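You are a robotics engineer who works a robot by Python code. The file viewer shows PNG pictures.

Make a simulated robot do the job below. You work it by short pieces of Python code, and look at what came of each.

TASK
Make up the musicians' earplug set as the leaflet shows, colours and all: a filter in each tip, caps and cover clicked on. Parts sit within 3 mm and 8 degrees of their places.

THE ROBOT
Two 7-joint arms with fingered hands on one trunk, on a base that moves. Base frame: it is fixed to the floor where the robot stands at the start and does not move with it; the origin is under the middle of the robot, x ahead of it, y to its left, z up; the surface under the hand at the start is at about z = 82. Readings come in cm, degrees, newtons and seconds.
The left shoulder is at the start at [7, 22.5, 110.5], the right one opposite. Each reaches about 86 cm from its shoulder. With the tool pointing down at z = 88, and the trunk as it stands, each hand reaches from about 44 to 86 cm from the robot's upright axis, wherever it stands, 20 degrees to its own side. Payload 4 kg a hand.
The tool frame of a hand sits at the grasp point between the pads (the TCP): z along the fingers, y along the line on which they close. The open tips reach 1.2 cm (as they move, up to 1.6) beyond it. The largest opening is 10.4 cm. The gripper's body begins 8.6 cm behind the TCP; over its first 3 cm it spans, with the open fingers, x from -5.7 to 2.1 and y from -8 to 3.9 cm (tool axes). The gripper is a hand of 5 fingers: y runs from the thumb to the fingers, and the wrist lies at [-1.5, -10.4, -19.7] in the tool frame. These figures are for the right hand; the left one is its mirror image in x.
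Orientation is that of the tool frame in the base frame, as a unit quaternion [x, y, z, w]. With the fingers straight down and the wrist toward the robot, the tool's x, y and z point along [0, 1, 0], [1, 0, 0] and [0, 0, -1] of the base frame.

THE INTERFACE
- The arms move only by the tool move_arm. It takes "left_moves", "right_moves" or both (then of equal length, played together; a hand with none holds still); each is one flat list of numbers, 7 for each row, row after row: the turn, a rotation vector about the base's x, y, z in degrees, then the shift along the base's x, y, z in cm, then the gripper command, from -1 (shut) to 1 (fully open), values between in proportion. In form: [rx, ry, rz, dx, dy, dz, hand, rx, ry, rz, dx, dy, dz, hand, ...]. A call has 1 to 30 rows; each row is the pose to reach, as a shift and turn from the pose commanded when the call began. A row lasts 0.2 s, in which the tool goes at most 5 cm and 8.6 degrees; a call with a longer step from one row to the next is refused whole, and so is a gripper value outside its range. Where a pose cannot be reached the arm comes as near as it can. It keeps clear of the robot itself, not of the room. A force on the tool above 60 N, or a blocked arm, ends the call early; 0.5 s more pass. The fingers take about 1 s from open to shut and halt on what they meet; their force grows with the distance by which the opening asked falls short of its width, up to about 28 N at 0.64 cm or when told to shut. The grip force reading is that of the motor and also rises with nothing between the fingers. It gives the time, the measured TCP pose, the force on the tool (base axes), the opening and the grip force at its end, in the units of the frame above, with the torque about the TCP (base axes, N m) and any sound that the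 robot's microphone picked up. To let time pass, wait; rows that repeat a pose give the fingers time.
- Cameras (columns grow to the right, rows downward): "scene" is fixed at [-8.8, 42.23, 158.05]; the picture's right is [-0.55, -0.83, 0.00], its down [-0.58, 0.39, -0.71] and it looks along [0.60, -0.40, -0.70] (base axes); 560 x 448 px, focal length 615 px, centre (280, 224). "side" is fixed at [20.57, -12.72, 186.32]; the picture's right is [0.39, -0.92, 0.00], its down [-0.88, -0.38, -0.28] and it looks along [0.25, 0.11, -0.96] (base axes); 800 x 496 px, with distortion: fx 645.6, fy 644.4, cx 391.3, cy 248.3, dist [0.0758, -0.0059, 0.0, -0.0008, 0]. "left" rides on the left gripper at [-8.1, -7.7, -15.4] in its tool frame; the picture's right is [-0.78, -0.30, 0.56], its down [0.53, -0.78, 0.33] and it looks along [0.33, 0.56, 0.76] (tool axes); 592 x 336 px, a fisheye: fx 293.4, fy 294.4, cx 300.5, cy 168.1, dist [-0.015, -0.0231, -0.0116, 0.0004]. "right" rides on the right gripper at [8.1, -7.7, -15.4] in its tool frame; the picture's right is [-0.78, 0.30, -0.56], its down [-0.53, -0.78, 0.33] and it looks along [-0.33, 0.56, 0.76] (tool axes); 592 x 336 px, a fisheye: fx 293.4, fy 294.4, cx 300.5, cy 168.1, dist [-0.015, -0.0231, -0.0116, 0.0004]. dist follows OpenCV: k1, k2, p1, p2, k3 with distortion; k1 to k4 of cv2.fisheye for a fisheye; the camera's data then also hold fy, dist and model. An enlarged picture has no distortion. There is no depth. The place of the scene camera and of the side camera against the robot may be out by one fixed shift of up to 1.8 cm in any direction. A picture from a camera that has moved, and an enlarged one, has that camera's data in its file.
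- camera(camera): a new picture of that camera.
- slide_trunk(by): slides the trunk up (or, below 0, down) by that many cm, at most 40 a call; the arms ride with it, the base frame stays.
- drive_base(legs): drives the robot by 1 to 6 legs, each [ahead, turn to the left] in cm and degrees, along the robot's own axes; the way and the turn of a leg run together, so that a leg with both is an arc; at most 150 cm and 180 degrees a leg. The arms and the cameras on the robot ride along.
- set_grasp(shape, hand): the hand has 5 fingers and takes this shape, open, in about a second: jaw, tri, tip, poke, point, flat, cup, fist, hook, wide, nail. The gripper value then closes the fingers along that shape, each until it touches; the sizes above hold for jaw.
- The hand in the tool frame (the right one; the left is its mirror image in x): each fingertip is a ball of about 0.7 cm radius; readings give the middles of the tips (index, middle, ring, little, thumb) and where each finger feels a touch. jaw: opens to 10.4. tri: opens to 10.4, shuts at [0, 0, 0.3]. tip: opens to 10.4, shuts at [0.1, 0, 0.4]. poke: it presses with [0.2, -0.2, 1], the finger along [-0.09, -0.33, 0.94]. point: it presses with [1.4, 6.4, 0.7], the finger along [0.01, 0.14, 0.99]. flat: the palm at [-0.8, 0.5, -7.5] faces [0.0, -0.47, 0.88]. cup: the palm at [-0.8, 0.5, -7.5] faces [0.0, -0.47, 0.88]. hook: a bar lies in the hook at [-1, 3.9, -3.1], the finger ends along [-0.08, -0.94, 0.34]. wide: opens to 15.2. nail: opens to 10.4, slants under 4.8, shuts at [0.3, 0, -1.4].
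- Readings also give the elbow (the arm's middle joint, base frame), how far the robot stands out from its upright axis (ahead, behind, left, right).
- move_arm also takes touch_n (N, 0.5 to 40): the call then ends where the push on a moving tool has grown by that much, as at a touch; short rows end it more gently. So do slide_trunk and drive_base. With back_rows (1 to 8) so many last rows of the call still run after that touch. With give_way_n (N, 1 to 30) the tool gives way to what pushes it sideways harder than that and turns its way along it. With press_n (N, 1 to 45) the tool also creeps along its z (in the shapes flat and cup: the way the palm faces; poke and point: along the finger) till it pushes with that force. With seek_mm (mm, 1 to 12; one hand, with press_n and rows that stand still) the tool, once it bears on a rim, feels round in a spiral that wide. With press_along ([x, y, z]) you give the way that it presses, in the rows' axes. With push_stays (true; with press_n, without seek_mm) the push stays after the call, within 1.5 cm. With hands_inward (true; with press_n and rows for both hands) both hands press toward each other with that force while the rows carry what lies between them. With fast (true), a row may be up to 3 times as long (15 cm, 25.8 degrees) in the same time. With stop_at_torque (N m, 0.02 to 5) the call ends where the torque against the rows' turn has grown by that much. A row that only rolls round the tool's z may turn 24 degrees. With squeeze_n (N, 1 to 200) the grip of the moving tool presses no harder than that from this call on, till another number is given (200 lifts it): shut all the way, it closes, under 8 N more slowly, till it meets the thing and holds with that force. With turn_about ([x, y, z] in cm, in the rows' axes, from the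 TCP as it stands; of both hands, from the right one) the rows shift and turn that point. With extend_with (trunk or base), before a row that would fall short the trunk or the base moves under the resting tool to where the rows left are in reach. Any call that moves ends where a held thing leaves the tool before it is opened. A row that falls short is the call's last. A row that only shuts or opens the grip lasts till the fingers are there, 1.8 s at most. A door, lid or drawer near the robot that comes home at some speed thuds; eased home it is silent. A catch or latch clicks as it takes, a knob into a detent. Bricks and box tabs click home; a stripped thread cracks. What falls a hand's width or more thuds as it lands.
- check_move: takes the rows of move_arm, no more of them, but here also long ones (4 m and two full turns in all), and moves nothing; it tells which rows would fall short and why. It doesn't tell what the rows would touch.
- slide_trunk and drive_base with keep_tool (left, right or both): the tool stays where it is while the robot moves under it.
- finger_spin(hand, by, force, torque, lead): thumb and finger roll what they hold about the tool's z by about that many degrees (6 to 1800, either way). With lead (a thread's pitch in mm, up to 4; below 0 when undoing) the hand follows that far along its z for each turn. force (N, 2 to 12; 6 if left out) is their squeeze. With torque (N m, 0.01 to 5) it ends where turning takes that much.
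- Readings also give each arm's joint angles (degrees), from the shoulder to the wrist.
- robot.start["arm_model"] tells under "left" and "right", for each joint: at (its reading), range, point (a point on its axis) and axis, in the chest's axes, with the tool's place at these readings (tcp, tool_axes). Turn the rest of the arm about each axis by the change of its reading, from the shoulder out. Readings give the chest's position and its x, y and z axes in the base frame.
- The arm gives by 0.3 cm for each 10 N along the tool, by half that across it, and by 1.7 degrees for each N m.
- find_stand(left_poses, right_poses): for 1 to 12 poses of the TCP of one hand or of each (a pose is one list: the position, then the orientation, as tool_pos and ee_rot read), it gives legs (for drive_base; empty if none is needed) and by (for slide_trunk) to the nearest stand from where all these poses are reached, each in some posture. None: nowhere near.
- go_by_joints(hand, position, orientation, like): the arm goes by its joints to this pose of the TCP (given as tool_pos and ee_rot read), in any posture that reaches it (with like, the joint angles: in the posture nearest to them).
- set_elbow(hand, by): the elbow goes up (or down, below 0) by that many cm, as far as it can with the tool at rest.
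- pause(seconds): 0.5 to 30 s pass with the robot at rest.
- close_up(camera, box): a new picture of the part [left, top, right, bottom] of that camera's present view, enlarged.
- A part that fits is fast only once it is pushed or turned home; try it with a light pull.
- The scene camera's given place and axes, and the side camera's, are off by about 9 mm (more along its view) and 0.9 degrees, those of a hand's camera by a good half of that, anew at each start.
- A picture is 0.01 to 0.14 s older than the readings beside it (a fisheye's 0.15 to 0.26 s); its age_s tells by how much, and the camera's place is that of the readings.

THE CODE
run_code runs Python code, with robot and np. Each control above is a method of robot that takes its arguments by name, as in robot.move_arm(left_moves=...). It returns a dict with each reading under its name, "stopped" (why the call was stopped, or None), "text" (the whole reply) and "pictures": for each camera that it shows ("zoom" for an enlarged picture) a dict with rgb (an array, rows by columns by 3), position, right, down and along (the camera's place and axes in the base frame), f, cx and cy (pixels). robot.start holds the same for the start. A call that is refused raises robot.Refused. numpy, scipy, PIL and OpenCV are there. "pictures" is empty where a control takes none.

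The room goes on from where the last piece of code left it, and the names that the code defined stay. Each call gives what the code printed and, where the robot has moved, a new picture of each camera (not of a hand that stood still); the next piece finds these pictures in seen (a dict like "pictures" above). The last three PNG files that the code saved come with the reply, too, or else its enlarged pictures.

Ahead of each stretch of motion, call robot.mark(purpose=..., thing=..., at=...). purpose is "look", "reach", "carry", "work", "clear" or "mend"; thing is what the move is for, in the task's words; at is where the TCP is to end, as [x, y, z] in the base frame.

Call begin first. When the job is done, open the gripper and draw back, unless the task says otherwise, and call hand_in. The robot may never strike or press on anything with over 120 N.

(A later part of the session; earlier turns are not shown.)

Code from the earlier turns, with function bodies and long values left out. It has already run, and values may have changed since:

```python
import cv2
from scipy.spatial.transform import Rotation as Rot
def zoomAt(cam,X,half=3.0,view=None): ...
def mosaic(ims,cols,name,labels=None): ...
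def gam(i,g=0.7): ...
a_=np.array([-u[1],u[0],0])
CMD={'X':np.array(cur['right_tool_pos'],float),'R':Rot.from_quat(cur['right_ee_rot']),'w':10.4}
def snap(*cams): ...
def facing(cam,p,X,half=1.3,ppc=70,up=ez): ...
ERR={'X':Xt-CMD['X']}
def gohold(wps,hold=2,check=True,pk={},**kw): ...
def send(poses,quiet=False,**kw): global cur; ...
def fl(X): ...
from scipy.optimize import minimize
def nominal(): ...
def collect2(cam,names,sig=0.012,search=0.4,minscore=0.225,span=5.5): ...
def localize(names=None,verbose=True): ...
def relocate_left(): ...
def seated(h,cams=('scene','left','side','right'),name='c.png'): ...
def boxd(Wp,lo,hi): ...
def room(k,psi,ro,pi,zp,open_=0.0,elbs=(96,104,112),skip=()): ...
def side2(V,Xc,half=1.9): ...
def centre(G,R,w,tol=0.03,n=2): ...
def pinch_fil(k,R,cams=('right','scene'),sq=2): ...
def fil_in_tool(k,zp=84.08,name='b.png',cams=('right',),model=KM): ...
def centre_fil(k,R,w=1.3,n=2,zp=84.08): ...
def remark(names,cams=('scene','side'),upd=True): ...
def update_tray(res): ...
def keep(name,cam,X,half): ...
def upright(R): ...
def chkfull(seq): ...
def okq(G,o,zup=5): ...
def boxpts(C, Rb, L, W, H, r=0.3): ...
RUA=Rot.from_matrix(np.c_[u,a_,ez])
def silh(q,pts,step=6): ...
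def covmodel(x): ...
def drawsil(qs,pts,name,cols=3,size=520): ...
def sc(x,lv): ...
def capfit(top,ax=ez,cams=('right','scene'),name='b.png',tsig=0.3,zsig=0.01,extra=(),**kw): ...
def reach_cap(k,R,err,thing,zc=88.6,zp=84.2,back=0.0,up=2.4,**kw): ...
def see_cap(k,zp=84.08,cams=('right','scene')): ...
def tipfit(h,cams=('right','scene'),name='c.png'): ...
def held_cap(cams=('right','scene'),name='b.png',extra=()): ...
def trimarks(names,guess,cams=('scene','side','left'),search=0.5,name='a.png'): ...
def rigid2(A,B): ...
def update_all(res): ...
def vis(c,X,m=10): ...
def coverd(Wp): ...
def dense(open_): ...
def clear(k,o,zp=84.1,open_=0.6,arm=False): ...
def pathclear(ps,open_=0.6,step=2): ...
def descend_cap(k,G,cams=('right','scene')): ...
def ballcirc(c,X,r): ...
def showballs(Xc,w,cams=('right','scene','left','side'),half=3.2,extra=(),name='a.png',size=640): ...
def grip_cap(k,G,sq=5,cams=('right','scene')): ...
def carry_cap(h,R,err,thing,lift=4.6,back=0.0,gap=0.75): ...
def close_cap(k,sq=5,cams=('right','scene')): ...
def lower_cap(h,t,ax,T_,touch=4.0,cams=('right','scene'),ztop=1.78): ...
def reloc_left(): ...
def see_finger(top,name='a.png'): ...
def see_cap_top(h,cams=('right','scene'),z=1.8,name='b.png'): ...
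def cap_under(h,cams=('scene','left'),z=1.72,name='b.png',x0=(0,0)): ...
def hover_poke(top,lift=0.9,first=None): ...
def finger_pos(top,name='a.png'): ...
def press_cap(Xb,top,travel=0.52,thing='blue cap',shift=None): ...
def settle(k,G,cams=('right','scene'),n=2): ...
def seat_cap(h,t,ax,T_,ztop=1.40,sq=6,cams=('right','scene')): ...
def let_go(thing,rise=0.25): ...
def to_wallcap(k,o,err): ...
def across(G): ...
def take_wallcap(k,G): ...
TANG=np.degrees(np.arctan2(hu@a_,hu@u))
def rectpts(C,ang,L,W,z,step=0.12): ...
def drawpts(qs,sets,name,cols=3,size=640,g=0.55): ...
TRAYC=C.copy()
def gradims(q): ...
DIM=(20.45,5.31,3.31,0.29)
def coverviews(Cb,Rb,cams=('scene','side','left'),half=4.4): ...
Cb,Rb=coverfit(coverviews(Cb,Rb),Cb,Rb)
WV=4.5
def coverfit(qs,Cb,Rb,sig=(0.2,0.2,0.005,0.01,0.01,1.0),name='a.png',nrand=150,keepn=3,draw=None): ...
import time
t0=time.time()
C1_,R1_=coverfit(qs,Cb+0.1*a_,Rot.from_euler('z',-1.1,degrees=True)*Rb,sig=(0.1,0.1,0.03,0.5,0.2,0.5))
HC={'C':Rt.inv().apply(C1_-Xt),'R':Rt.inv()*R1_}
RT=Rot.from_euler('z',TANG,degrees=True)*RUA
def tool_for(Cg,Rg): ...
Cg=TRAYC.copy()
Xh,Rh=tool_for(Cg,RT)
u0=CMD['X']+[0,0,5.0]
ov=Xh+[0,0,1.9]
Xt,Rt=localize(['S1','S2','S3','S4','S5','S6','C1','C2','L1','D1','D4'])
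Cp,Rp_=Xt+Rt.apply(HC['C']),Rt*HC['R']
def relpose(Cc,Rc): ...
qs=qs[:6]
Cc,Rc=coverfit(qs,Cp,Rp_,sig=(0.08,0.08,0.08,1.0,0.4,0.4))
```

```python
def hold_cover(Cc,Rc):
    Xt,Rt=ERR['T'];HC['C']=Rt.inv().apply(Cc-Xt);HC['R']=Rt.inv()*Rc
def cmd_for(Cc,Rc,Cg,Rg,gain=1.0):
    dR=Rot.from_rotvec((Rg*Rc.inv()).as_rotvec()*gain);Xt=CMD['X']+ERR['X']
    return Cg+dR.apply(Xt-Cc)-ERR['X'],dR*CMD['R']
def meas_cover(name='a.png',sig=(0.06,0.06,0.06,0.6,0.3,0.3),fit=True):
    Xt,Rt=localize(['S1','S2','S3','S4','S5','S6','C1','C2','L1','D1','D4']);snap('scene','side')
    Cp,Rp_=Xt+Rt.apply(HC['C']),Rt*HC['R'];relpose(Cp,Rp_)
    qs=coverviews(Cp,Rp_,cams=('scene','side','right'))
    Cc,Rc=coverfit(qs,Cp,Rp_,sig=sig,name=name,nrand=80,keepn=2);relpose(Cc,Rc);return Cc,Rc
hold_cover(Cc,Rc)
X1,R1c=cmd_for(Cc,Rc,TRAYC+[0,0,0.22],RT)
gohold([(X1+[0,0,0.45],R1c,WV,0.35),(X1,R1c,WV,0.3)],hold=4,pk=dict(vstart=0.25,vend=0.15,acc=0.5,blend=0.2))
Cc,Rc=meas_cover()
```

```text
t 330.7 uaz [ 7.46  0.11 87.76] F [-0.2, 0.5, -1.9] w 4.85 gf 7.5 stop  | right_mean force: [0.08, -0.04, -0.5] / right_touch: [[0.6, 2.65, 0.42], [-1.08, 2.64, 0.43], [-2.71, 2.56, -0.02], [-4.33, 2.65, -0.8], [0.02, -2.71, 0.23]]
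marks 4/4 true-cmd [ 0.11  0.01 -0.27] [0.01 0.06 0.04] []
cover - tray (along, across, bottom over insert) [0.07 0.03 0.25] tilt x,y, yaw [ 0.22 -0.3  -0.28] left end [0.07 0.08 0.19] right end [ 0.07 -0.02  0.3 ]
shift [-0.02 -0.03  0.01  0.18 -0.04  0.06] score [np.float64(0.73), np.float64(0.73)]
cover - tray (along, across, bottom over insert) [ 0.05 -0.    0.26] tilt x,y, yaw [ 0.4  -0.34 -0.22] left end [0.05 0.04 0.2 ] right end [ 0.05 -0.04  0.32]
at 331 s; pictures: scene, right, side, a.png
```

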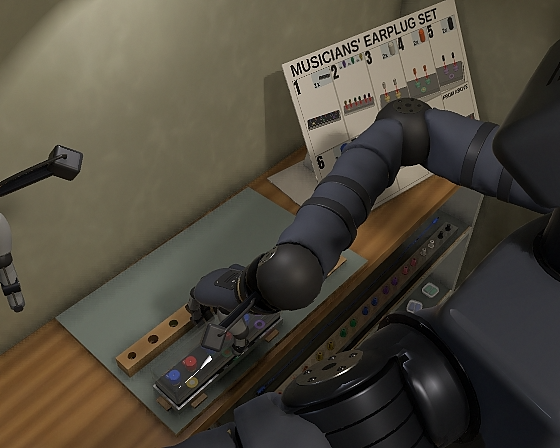

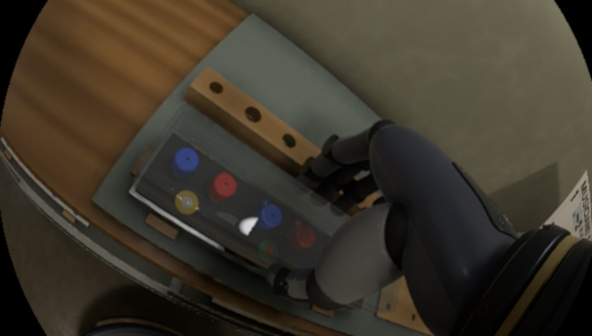

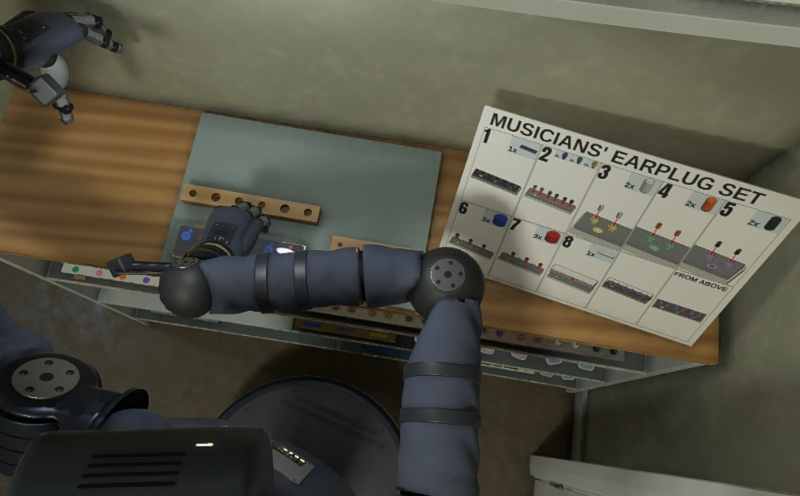

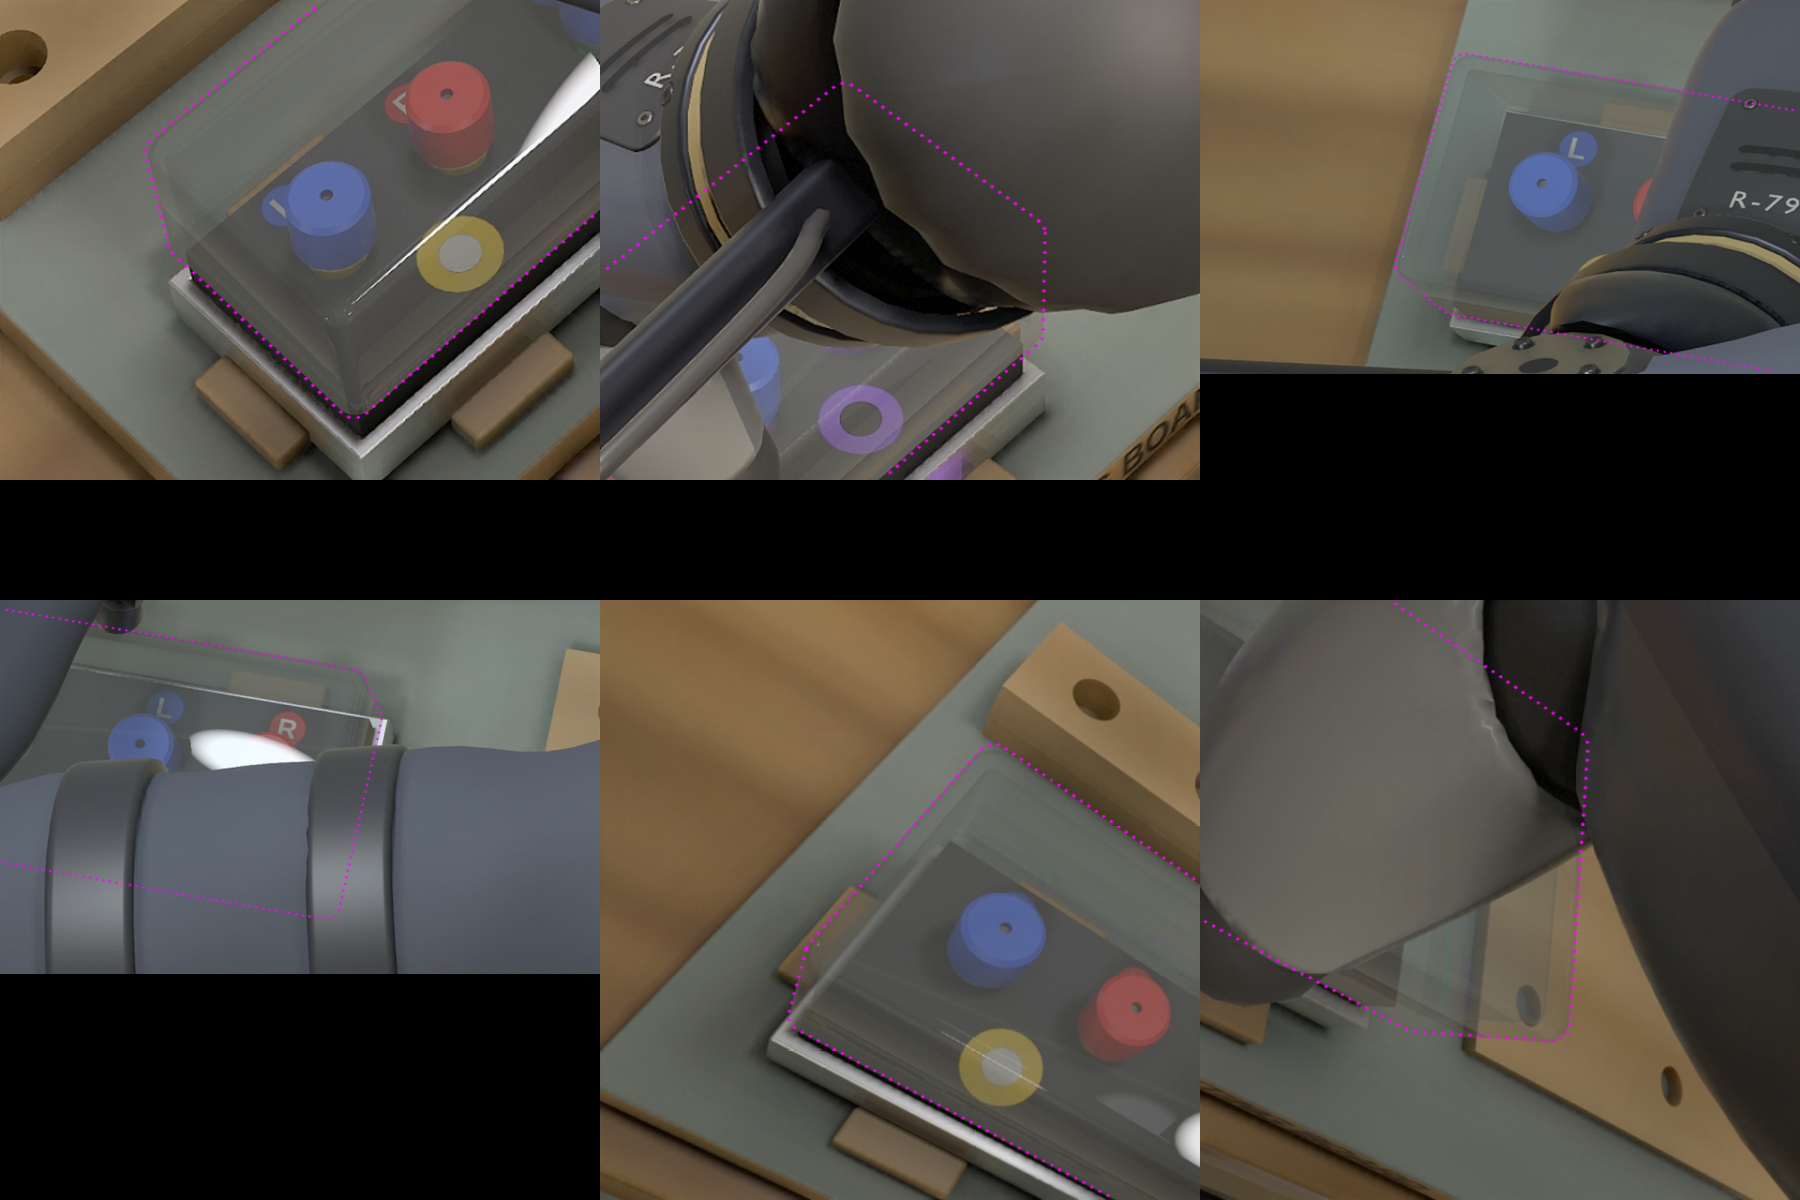

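```python
hold_cover(Cc,Rc)
Cg=Cc+0.6*(TRAYC-Cc);Cg[2]=Cc[2]
X1,R1c=cmd_for(Cc,Rc,Cg,RT,gain=0.5)
ps=[(X1-[0,0,z],R1c,WV) for z in (0.08,0.2,0.32,0.45,0.6,0.75,0.88,0.88,0.88,0.88)]
r=send(ps,touch_n=4)
Cc,Rc=meas_cover(sig=(0.06,0.06,0.12,1.0,0.8,0.3))
```

```text
t 332.9 uaz [ 7.57 -0.01 87.01] F [-0.2, -0.7, 0.1] w 4.84 gf 7.9 stop  | right_mean force: [0.0, 0.31, -0.55] / right_touch: [[0.56, 2.71, 0.32], [-0.97, 2.53, 0.42], [-2.72, 2.57, -0.02], -, [-0.02, -2.7, 0.34]]
marks 5/5 true-cmd [ 0.07 -0.02 -0.14] [-0.03  0.04 -0.05] []
cover - tray (along, across, bottom over insert) [ 0.05 -0.04 -0.49] tilt x,y, yaw [ 0.21 -0.21 -0.2 ] left end [ 0.05 -0.01 -0.53] right end [ 0.05 -0.08 -0.45]
shift [-0.02 -0.   -0.09  0.24  0.16  0.09] score [np.float64(0.74), np.float64(0.73)]
cover - tray (along, across, bottom over insert) [ 0.03 -0.05 -0.58] tilt x,y, yaw [ 0.45 -0.05 -0.11] left end [ 0.03 -0.03 -0.59] right end [ 0.03 -0.06 -0.57]
at 333 s; pictures: scene, right, side, a.png
```

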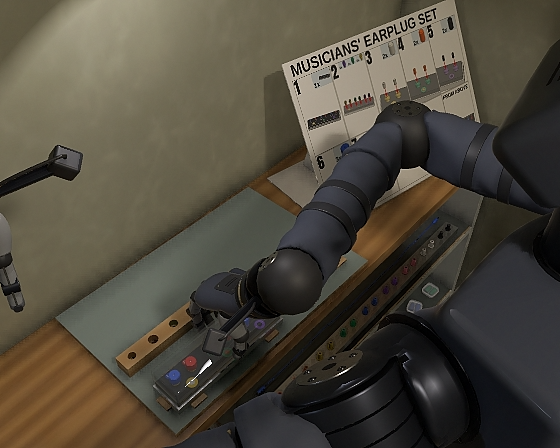

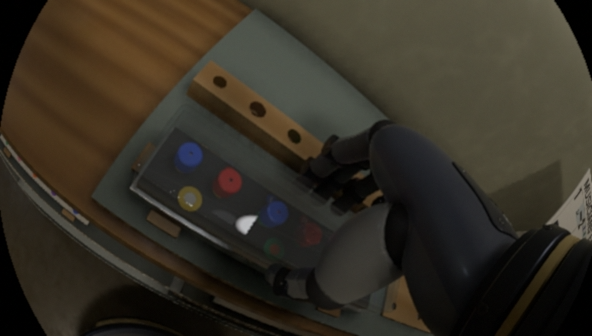

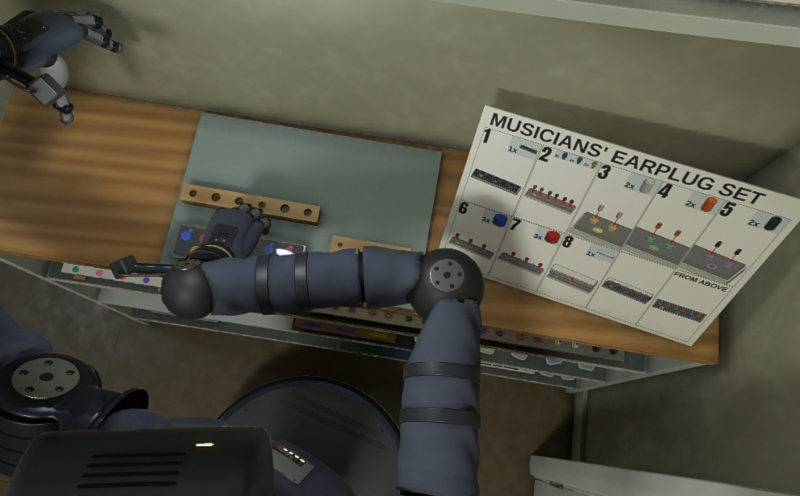

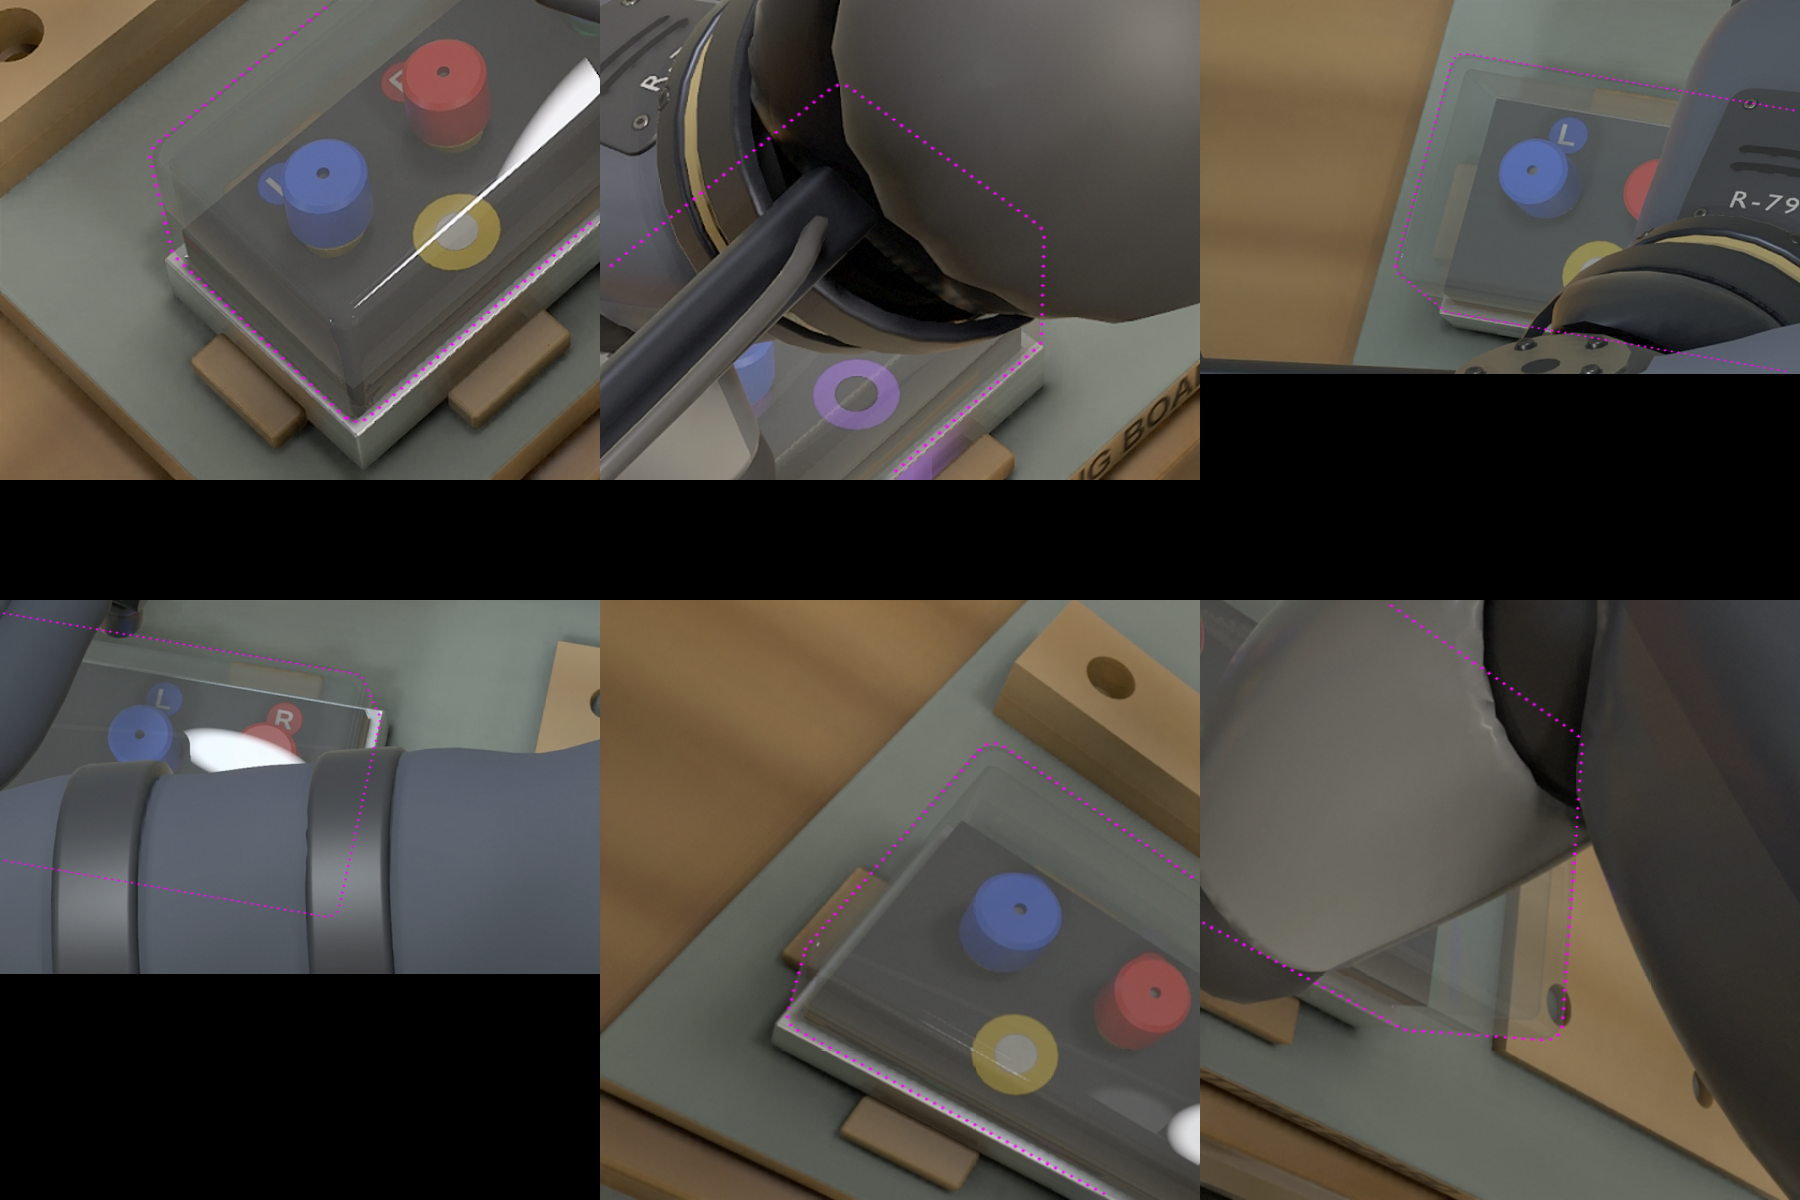

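```python
hold_cover(Cc,Rc);X0=CMD['X'].copy();R=CMD['R']
robot.mark(purpose='work',thing='cover',at=fl(X0-[0,0,0.7]))
r=send([(X0+0.03*a_-[0,0,z],R,WV) for z in (0.1,0.22,0.34,0.46,0.58,0.7,0.7,0.7,0.7,0.7)],touch_n=14,squeeze_n=12)
Cc,Rc=meas_cover(sig=(0.06,0.06,0.15,1.0,0.6,0.3))
```

```text
t 335.1 uaz [ 7.59  0.02 86.5 ] F [1.4, 1.8, 7.4] w 4.81 gf 11.7 stop  | right_mean force: [1.01, 1.26, 7.36] / right_touch: [[0.6, 2.67, 0.35], [-1.0, 2.73, 0.32], [-2.73, 2.64, -0.04], [-4.18, 2.63, -0.75], [0.07, -2.65, 0.31]]
marks 4/4 true-cmd [ 0.07 -0.04  0.17] [-0.05 -0.11  0.08] []
cover - tray (along, across, bottom over insert) [ 0.05 -0.01 -0.97] tilt x,y, yaw [ 0.6  -0.1   0.01] left end [ 0.05 -0.02 -0.99] right end [ 0.05 -0.01 -0.95]
shift [-0.03  0.02  0.08  0.44 -0.12 -0.32] score [np.float64(0.73), np.float64(0.72)]
cover - tray (along, across, bottom over insert) [ 0.02  0.01 -0.89] tilt x,y, yaw [ 1.04 -0.22 -0.3 ] left end [ 0.02  0.06 -0.93] right end [ 0.02 -0.04 -0.85]
at 335 s; pictures: scene, right, side, a.png
```

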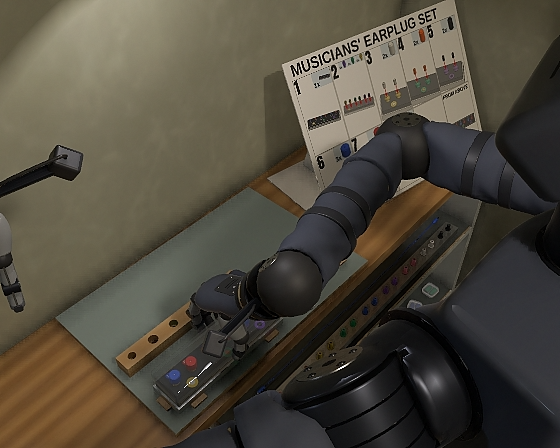

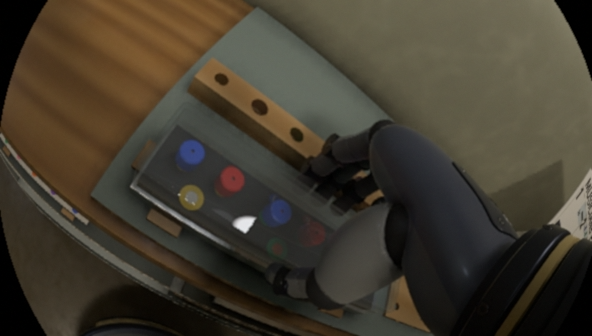

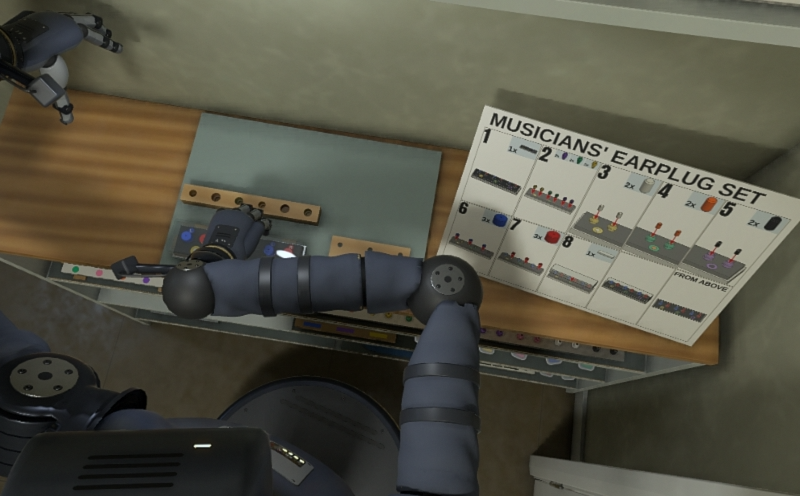

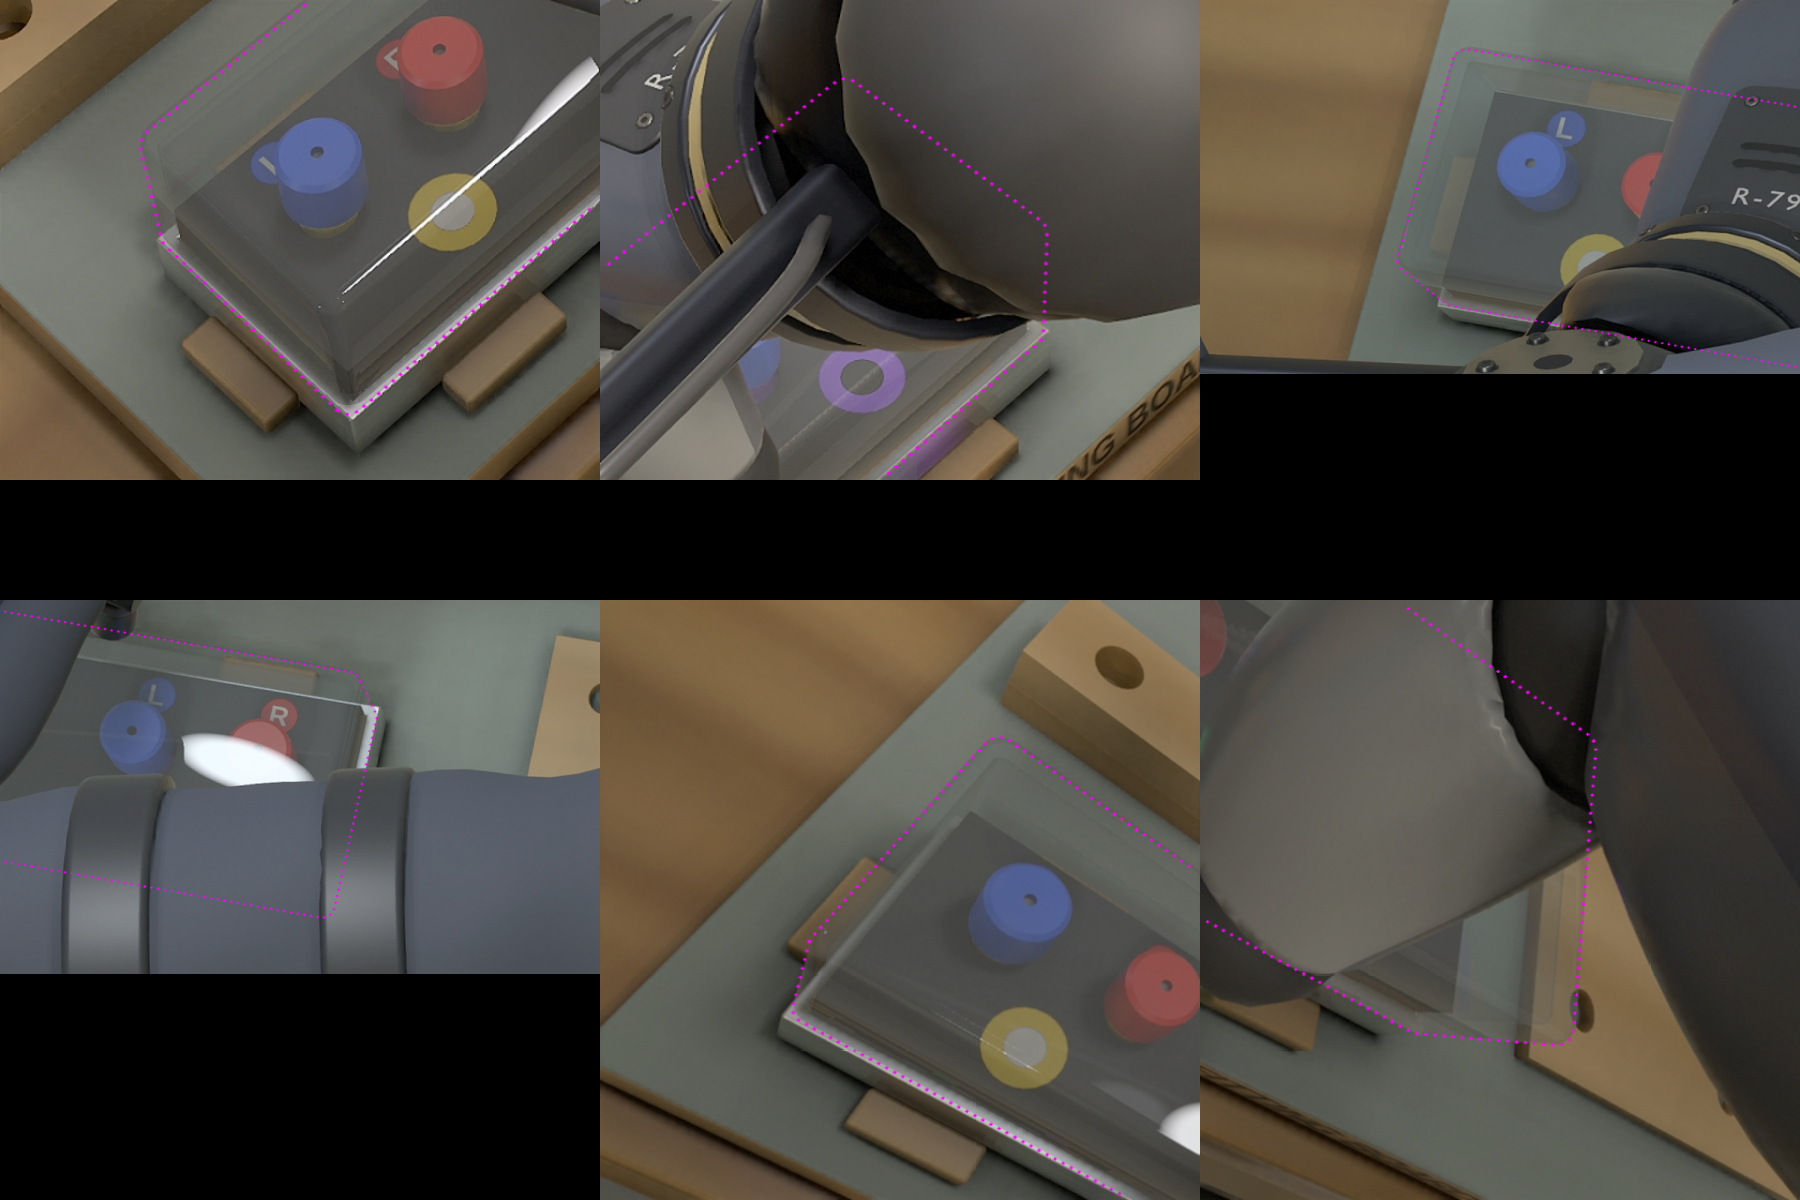

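```python
hold_cover(Cc,Rc);X0=CMD['X'].copy();R=CMD['R'];side=np.array([0.04,0.04,0])
r=send([(X0+side*z/0.42-[0,0,z],R,WV) for z in (0.0,0.1,0.2,0.31,0.42,0.42,0.42,0.42,0.42)],touch_n=14,squeeze_n=18)
Cc,Rc=meas_cover(sig=(0.06,0.06,0.15,1.0,0.6,0.3))
```

```text
t 337.1 uaz [ 7.49  0.15 86.54] F [0.4, -1.8, 14.7] w 4.8 gf 13.5 stop  | right_mean force: [0.35, -1.7, 15.11] / right_touch: [[0.57, 2.62, 0.38], [-1.07, 2.63, 0.33], [-2.69, 2.62, 0.08], [-4.24, 2.6, -0.79], [0.05, -2.65, 0.26]]
marks 4/4 true-cmd [ 0.04 -0.01  0.48] [ 0.22 -0.17 -0.05] []
cover - tray (along, across, bottom over insert) [-0.06  0.03 -1.01] tilt x,y, yaw [ 1.15  0.03 -0.44] left end [-0.06  0.11 -1.  ] right end [-0.06 -0.04 -1.01]
shift [ 0.04 -0.01  0.09 -0.62  0.16 -0.04] score [np.float64(0.72), np.float64(0.71)]
cover - tray (along, across, bottom over insert) [-0.01  0.03 -0.92] tilt x,y, yaw [ 0.53  0.17 -0.48] left end [-0.01  0.11 -0.89] right end [-0.01 -0.06 -0.95]
at 337 s; pictures: scene, side, a.png
```

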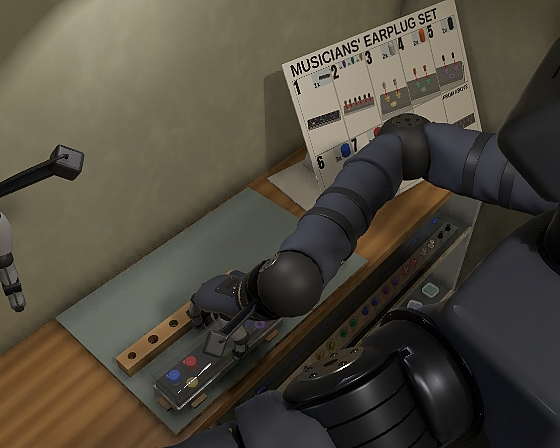

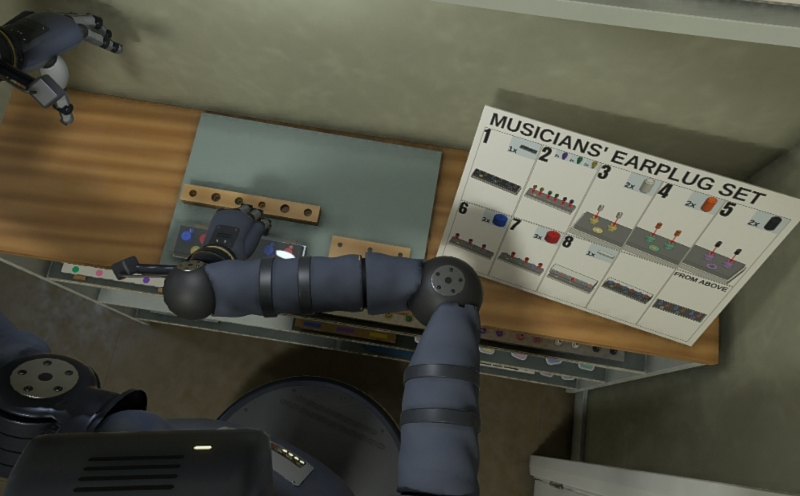

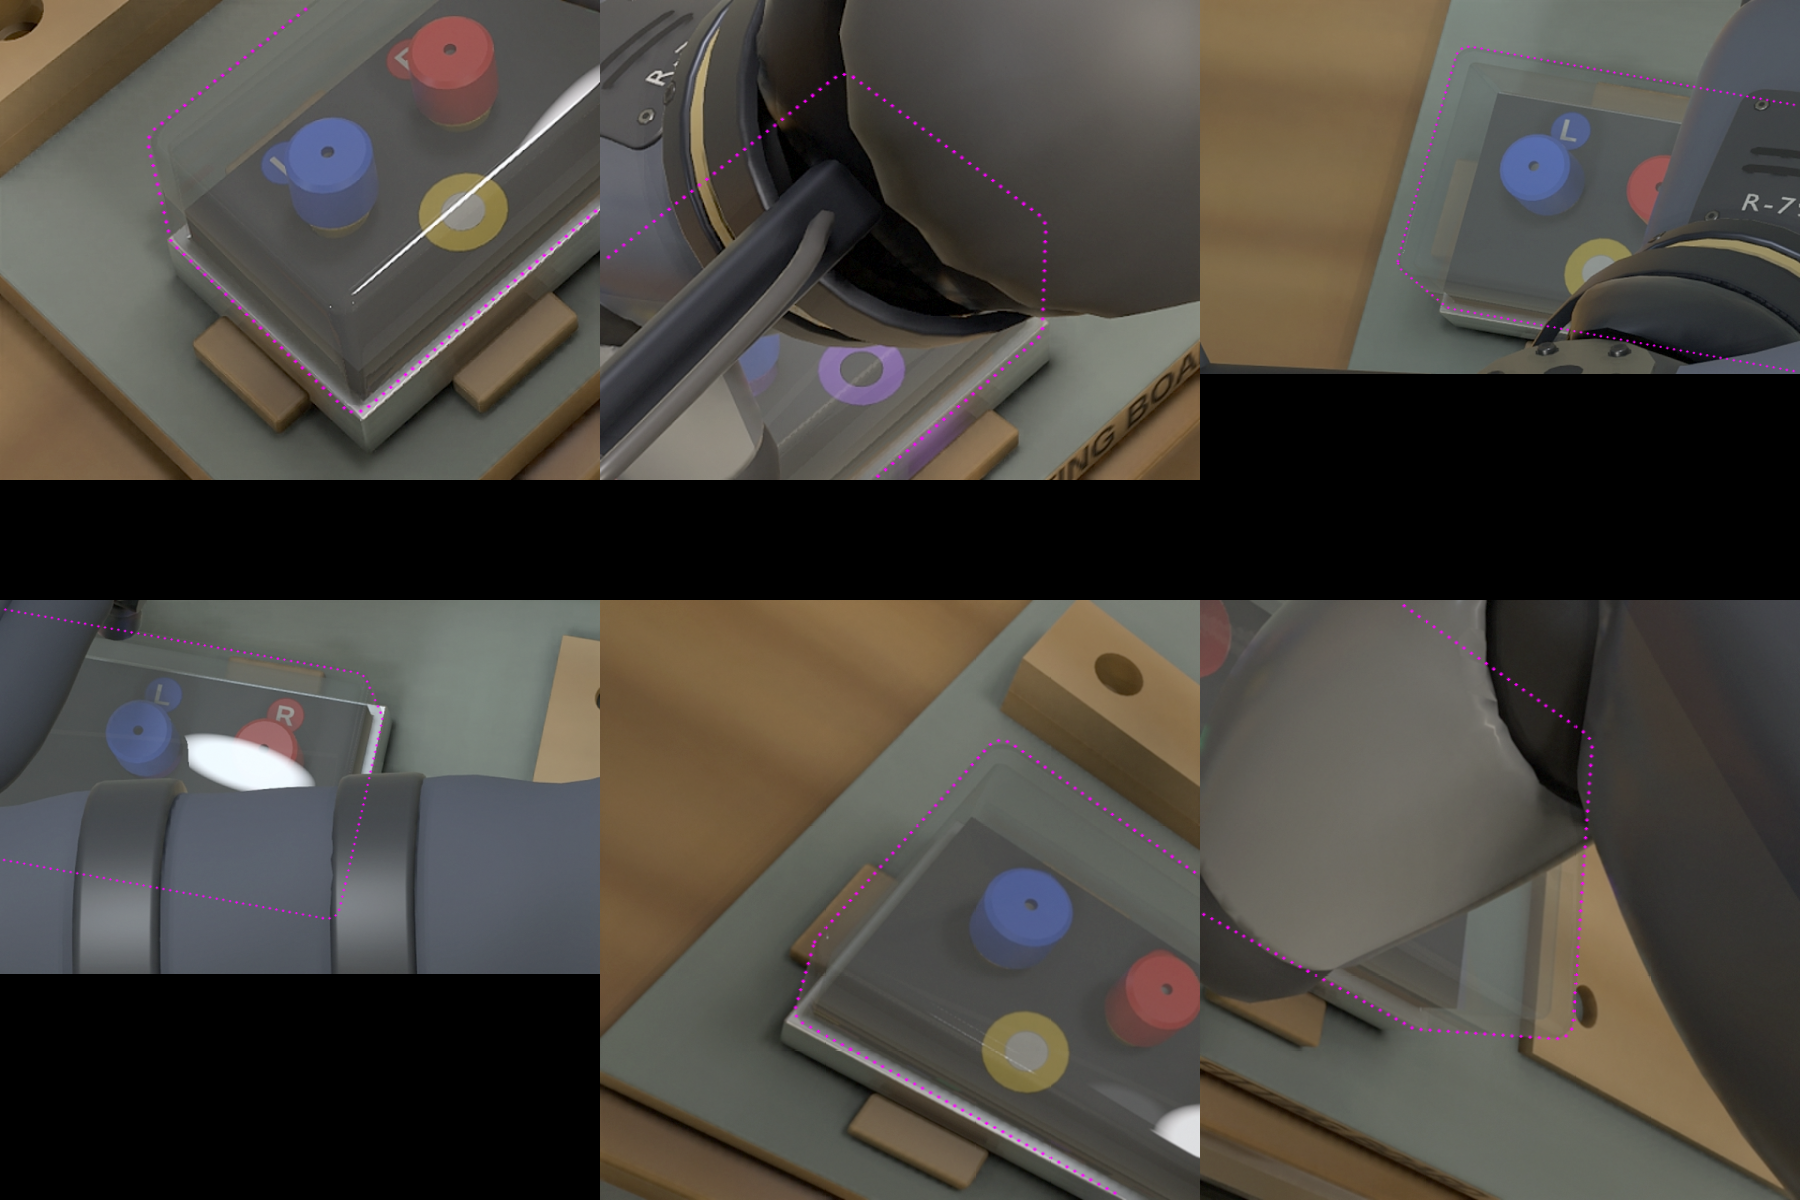

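```python
ims=[]
for c,pt in (('scene',(-10.2,-2.65)),('scene',(-10.2,2.65)),('scene',(10.2,-2.65)),('right',(-10.2,-2.65)),('side',(-10.2,-2.65)),('side',(10.2,2.65))):
    X=TRAYC+RT.apply([pt[0],pt[1],-0.85]);p=zoomAt(c,X,1.2)
    im,e1,e2=facing(c,p,X,1.3,220);ims.append(gam(im,0.7))
mosaic(ims,3,'a.png')
```

```text
at 337 s; pictures: a.png
```

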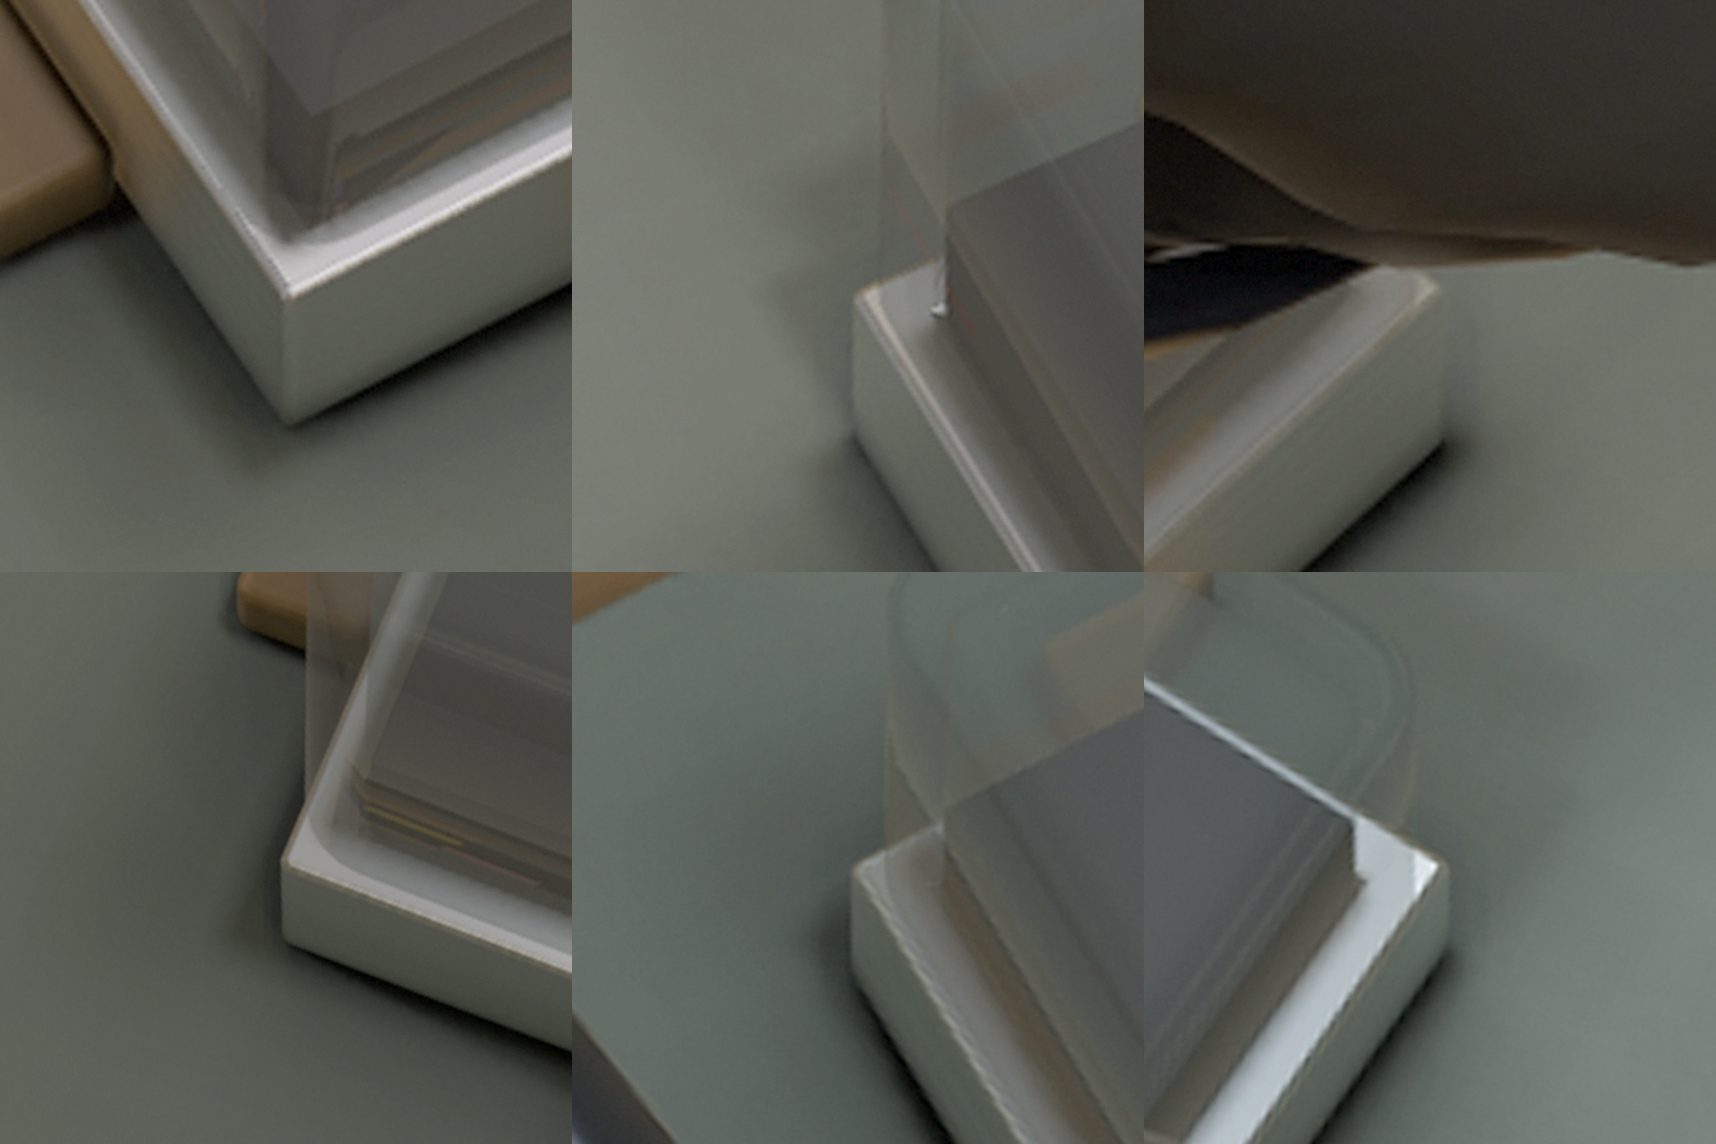

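```python
X0=CMD['X'].copy();R=CMD['R'];side=np.array([-0.02,-0.04,0])
robot.mark(purpose='work',thing='cover',at=fl(X0+[0,0,1.12]))
r=send([(X0+side*min(z/0.7,1)+[0,0,z],R,WV) for z in (0.2,0.45,0.68,0.85,1.0,1.12,1.12,1.12,1.12,1.12)],squeeze_n=12)
Xt,Rt=localize(['S1','S2','S3','S4','S5','S6','D1','D4']);snap('scene','side')
def corners(name='a.png',z=-0.85):
    ims=[]
    for c,pt in (('scene',(-10.2,-2.65)),('scene',(-10.2,2.65)),('scene',(10.2,-2.65)),('right',(-10.2,-2.65)),('side',(-10.2,-2.65)),('side',(10.2,2.65))):
        X=TRAYC+RT.apply([pt[0],pt[1],z]);p=zoomAt(c,X,1.2)
        im,e1,e2=facing(c,p,X,1.3,220);ims.append(gam(im,0.7))
    mosaic(ims,3,name)
corners()
```

```text
t 339.2 uaz [ 7.34  0.05 86.92] F [-0.2, -0.2, -0.4] w 4.82 gf 11.7 stop  | right_mean force: [0.08, -0.37, -0.58] / right_touch: [[0.62, 2.77, 0.48], [-1.15, 2.78, 0.4], [-2.69, 2.61, -0.03], [-4.15, 2.58, -0.72], [-0.01, -2.78, 0.32]]
few marks 0
at 339 s; pictures: scene, right, side, a.png
```

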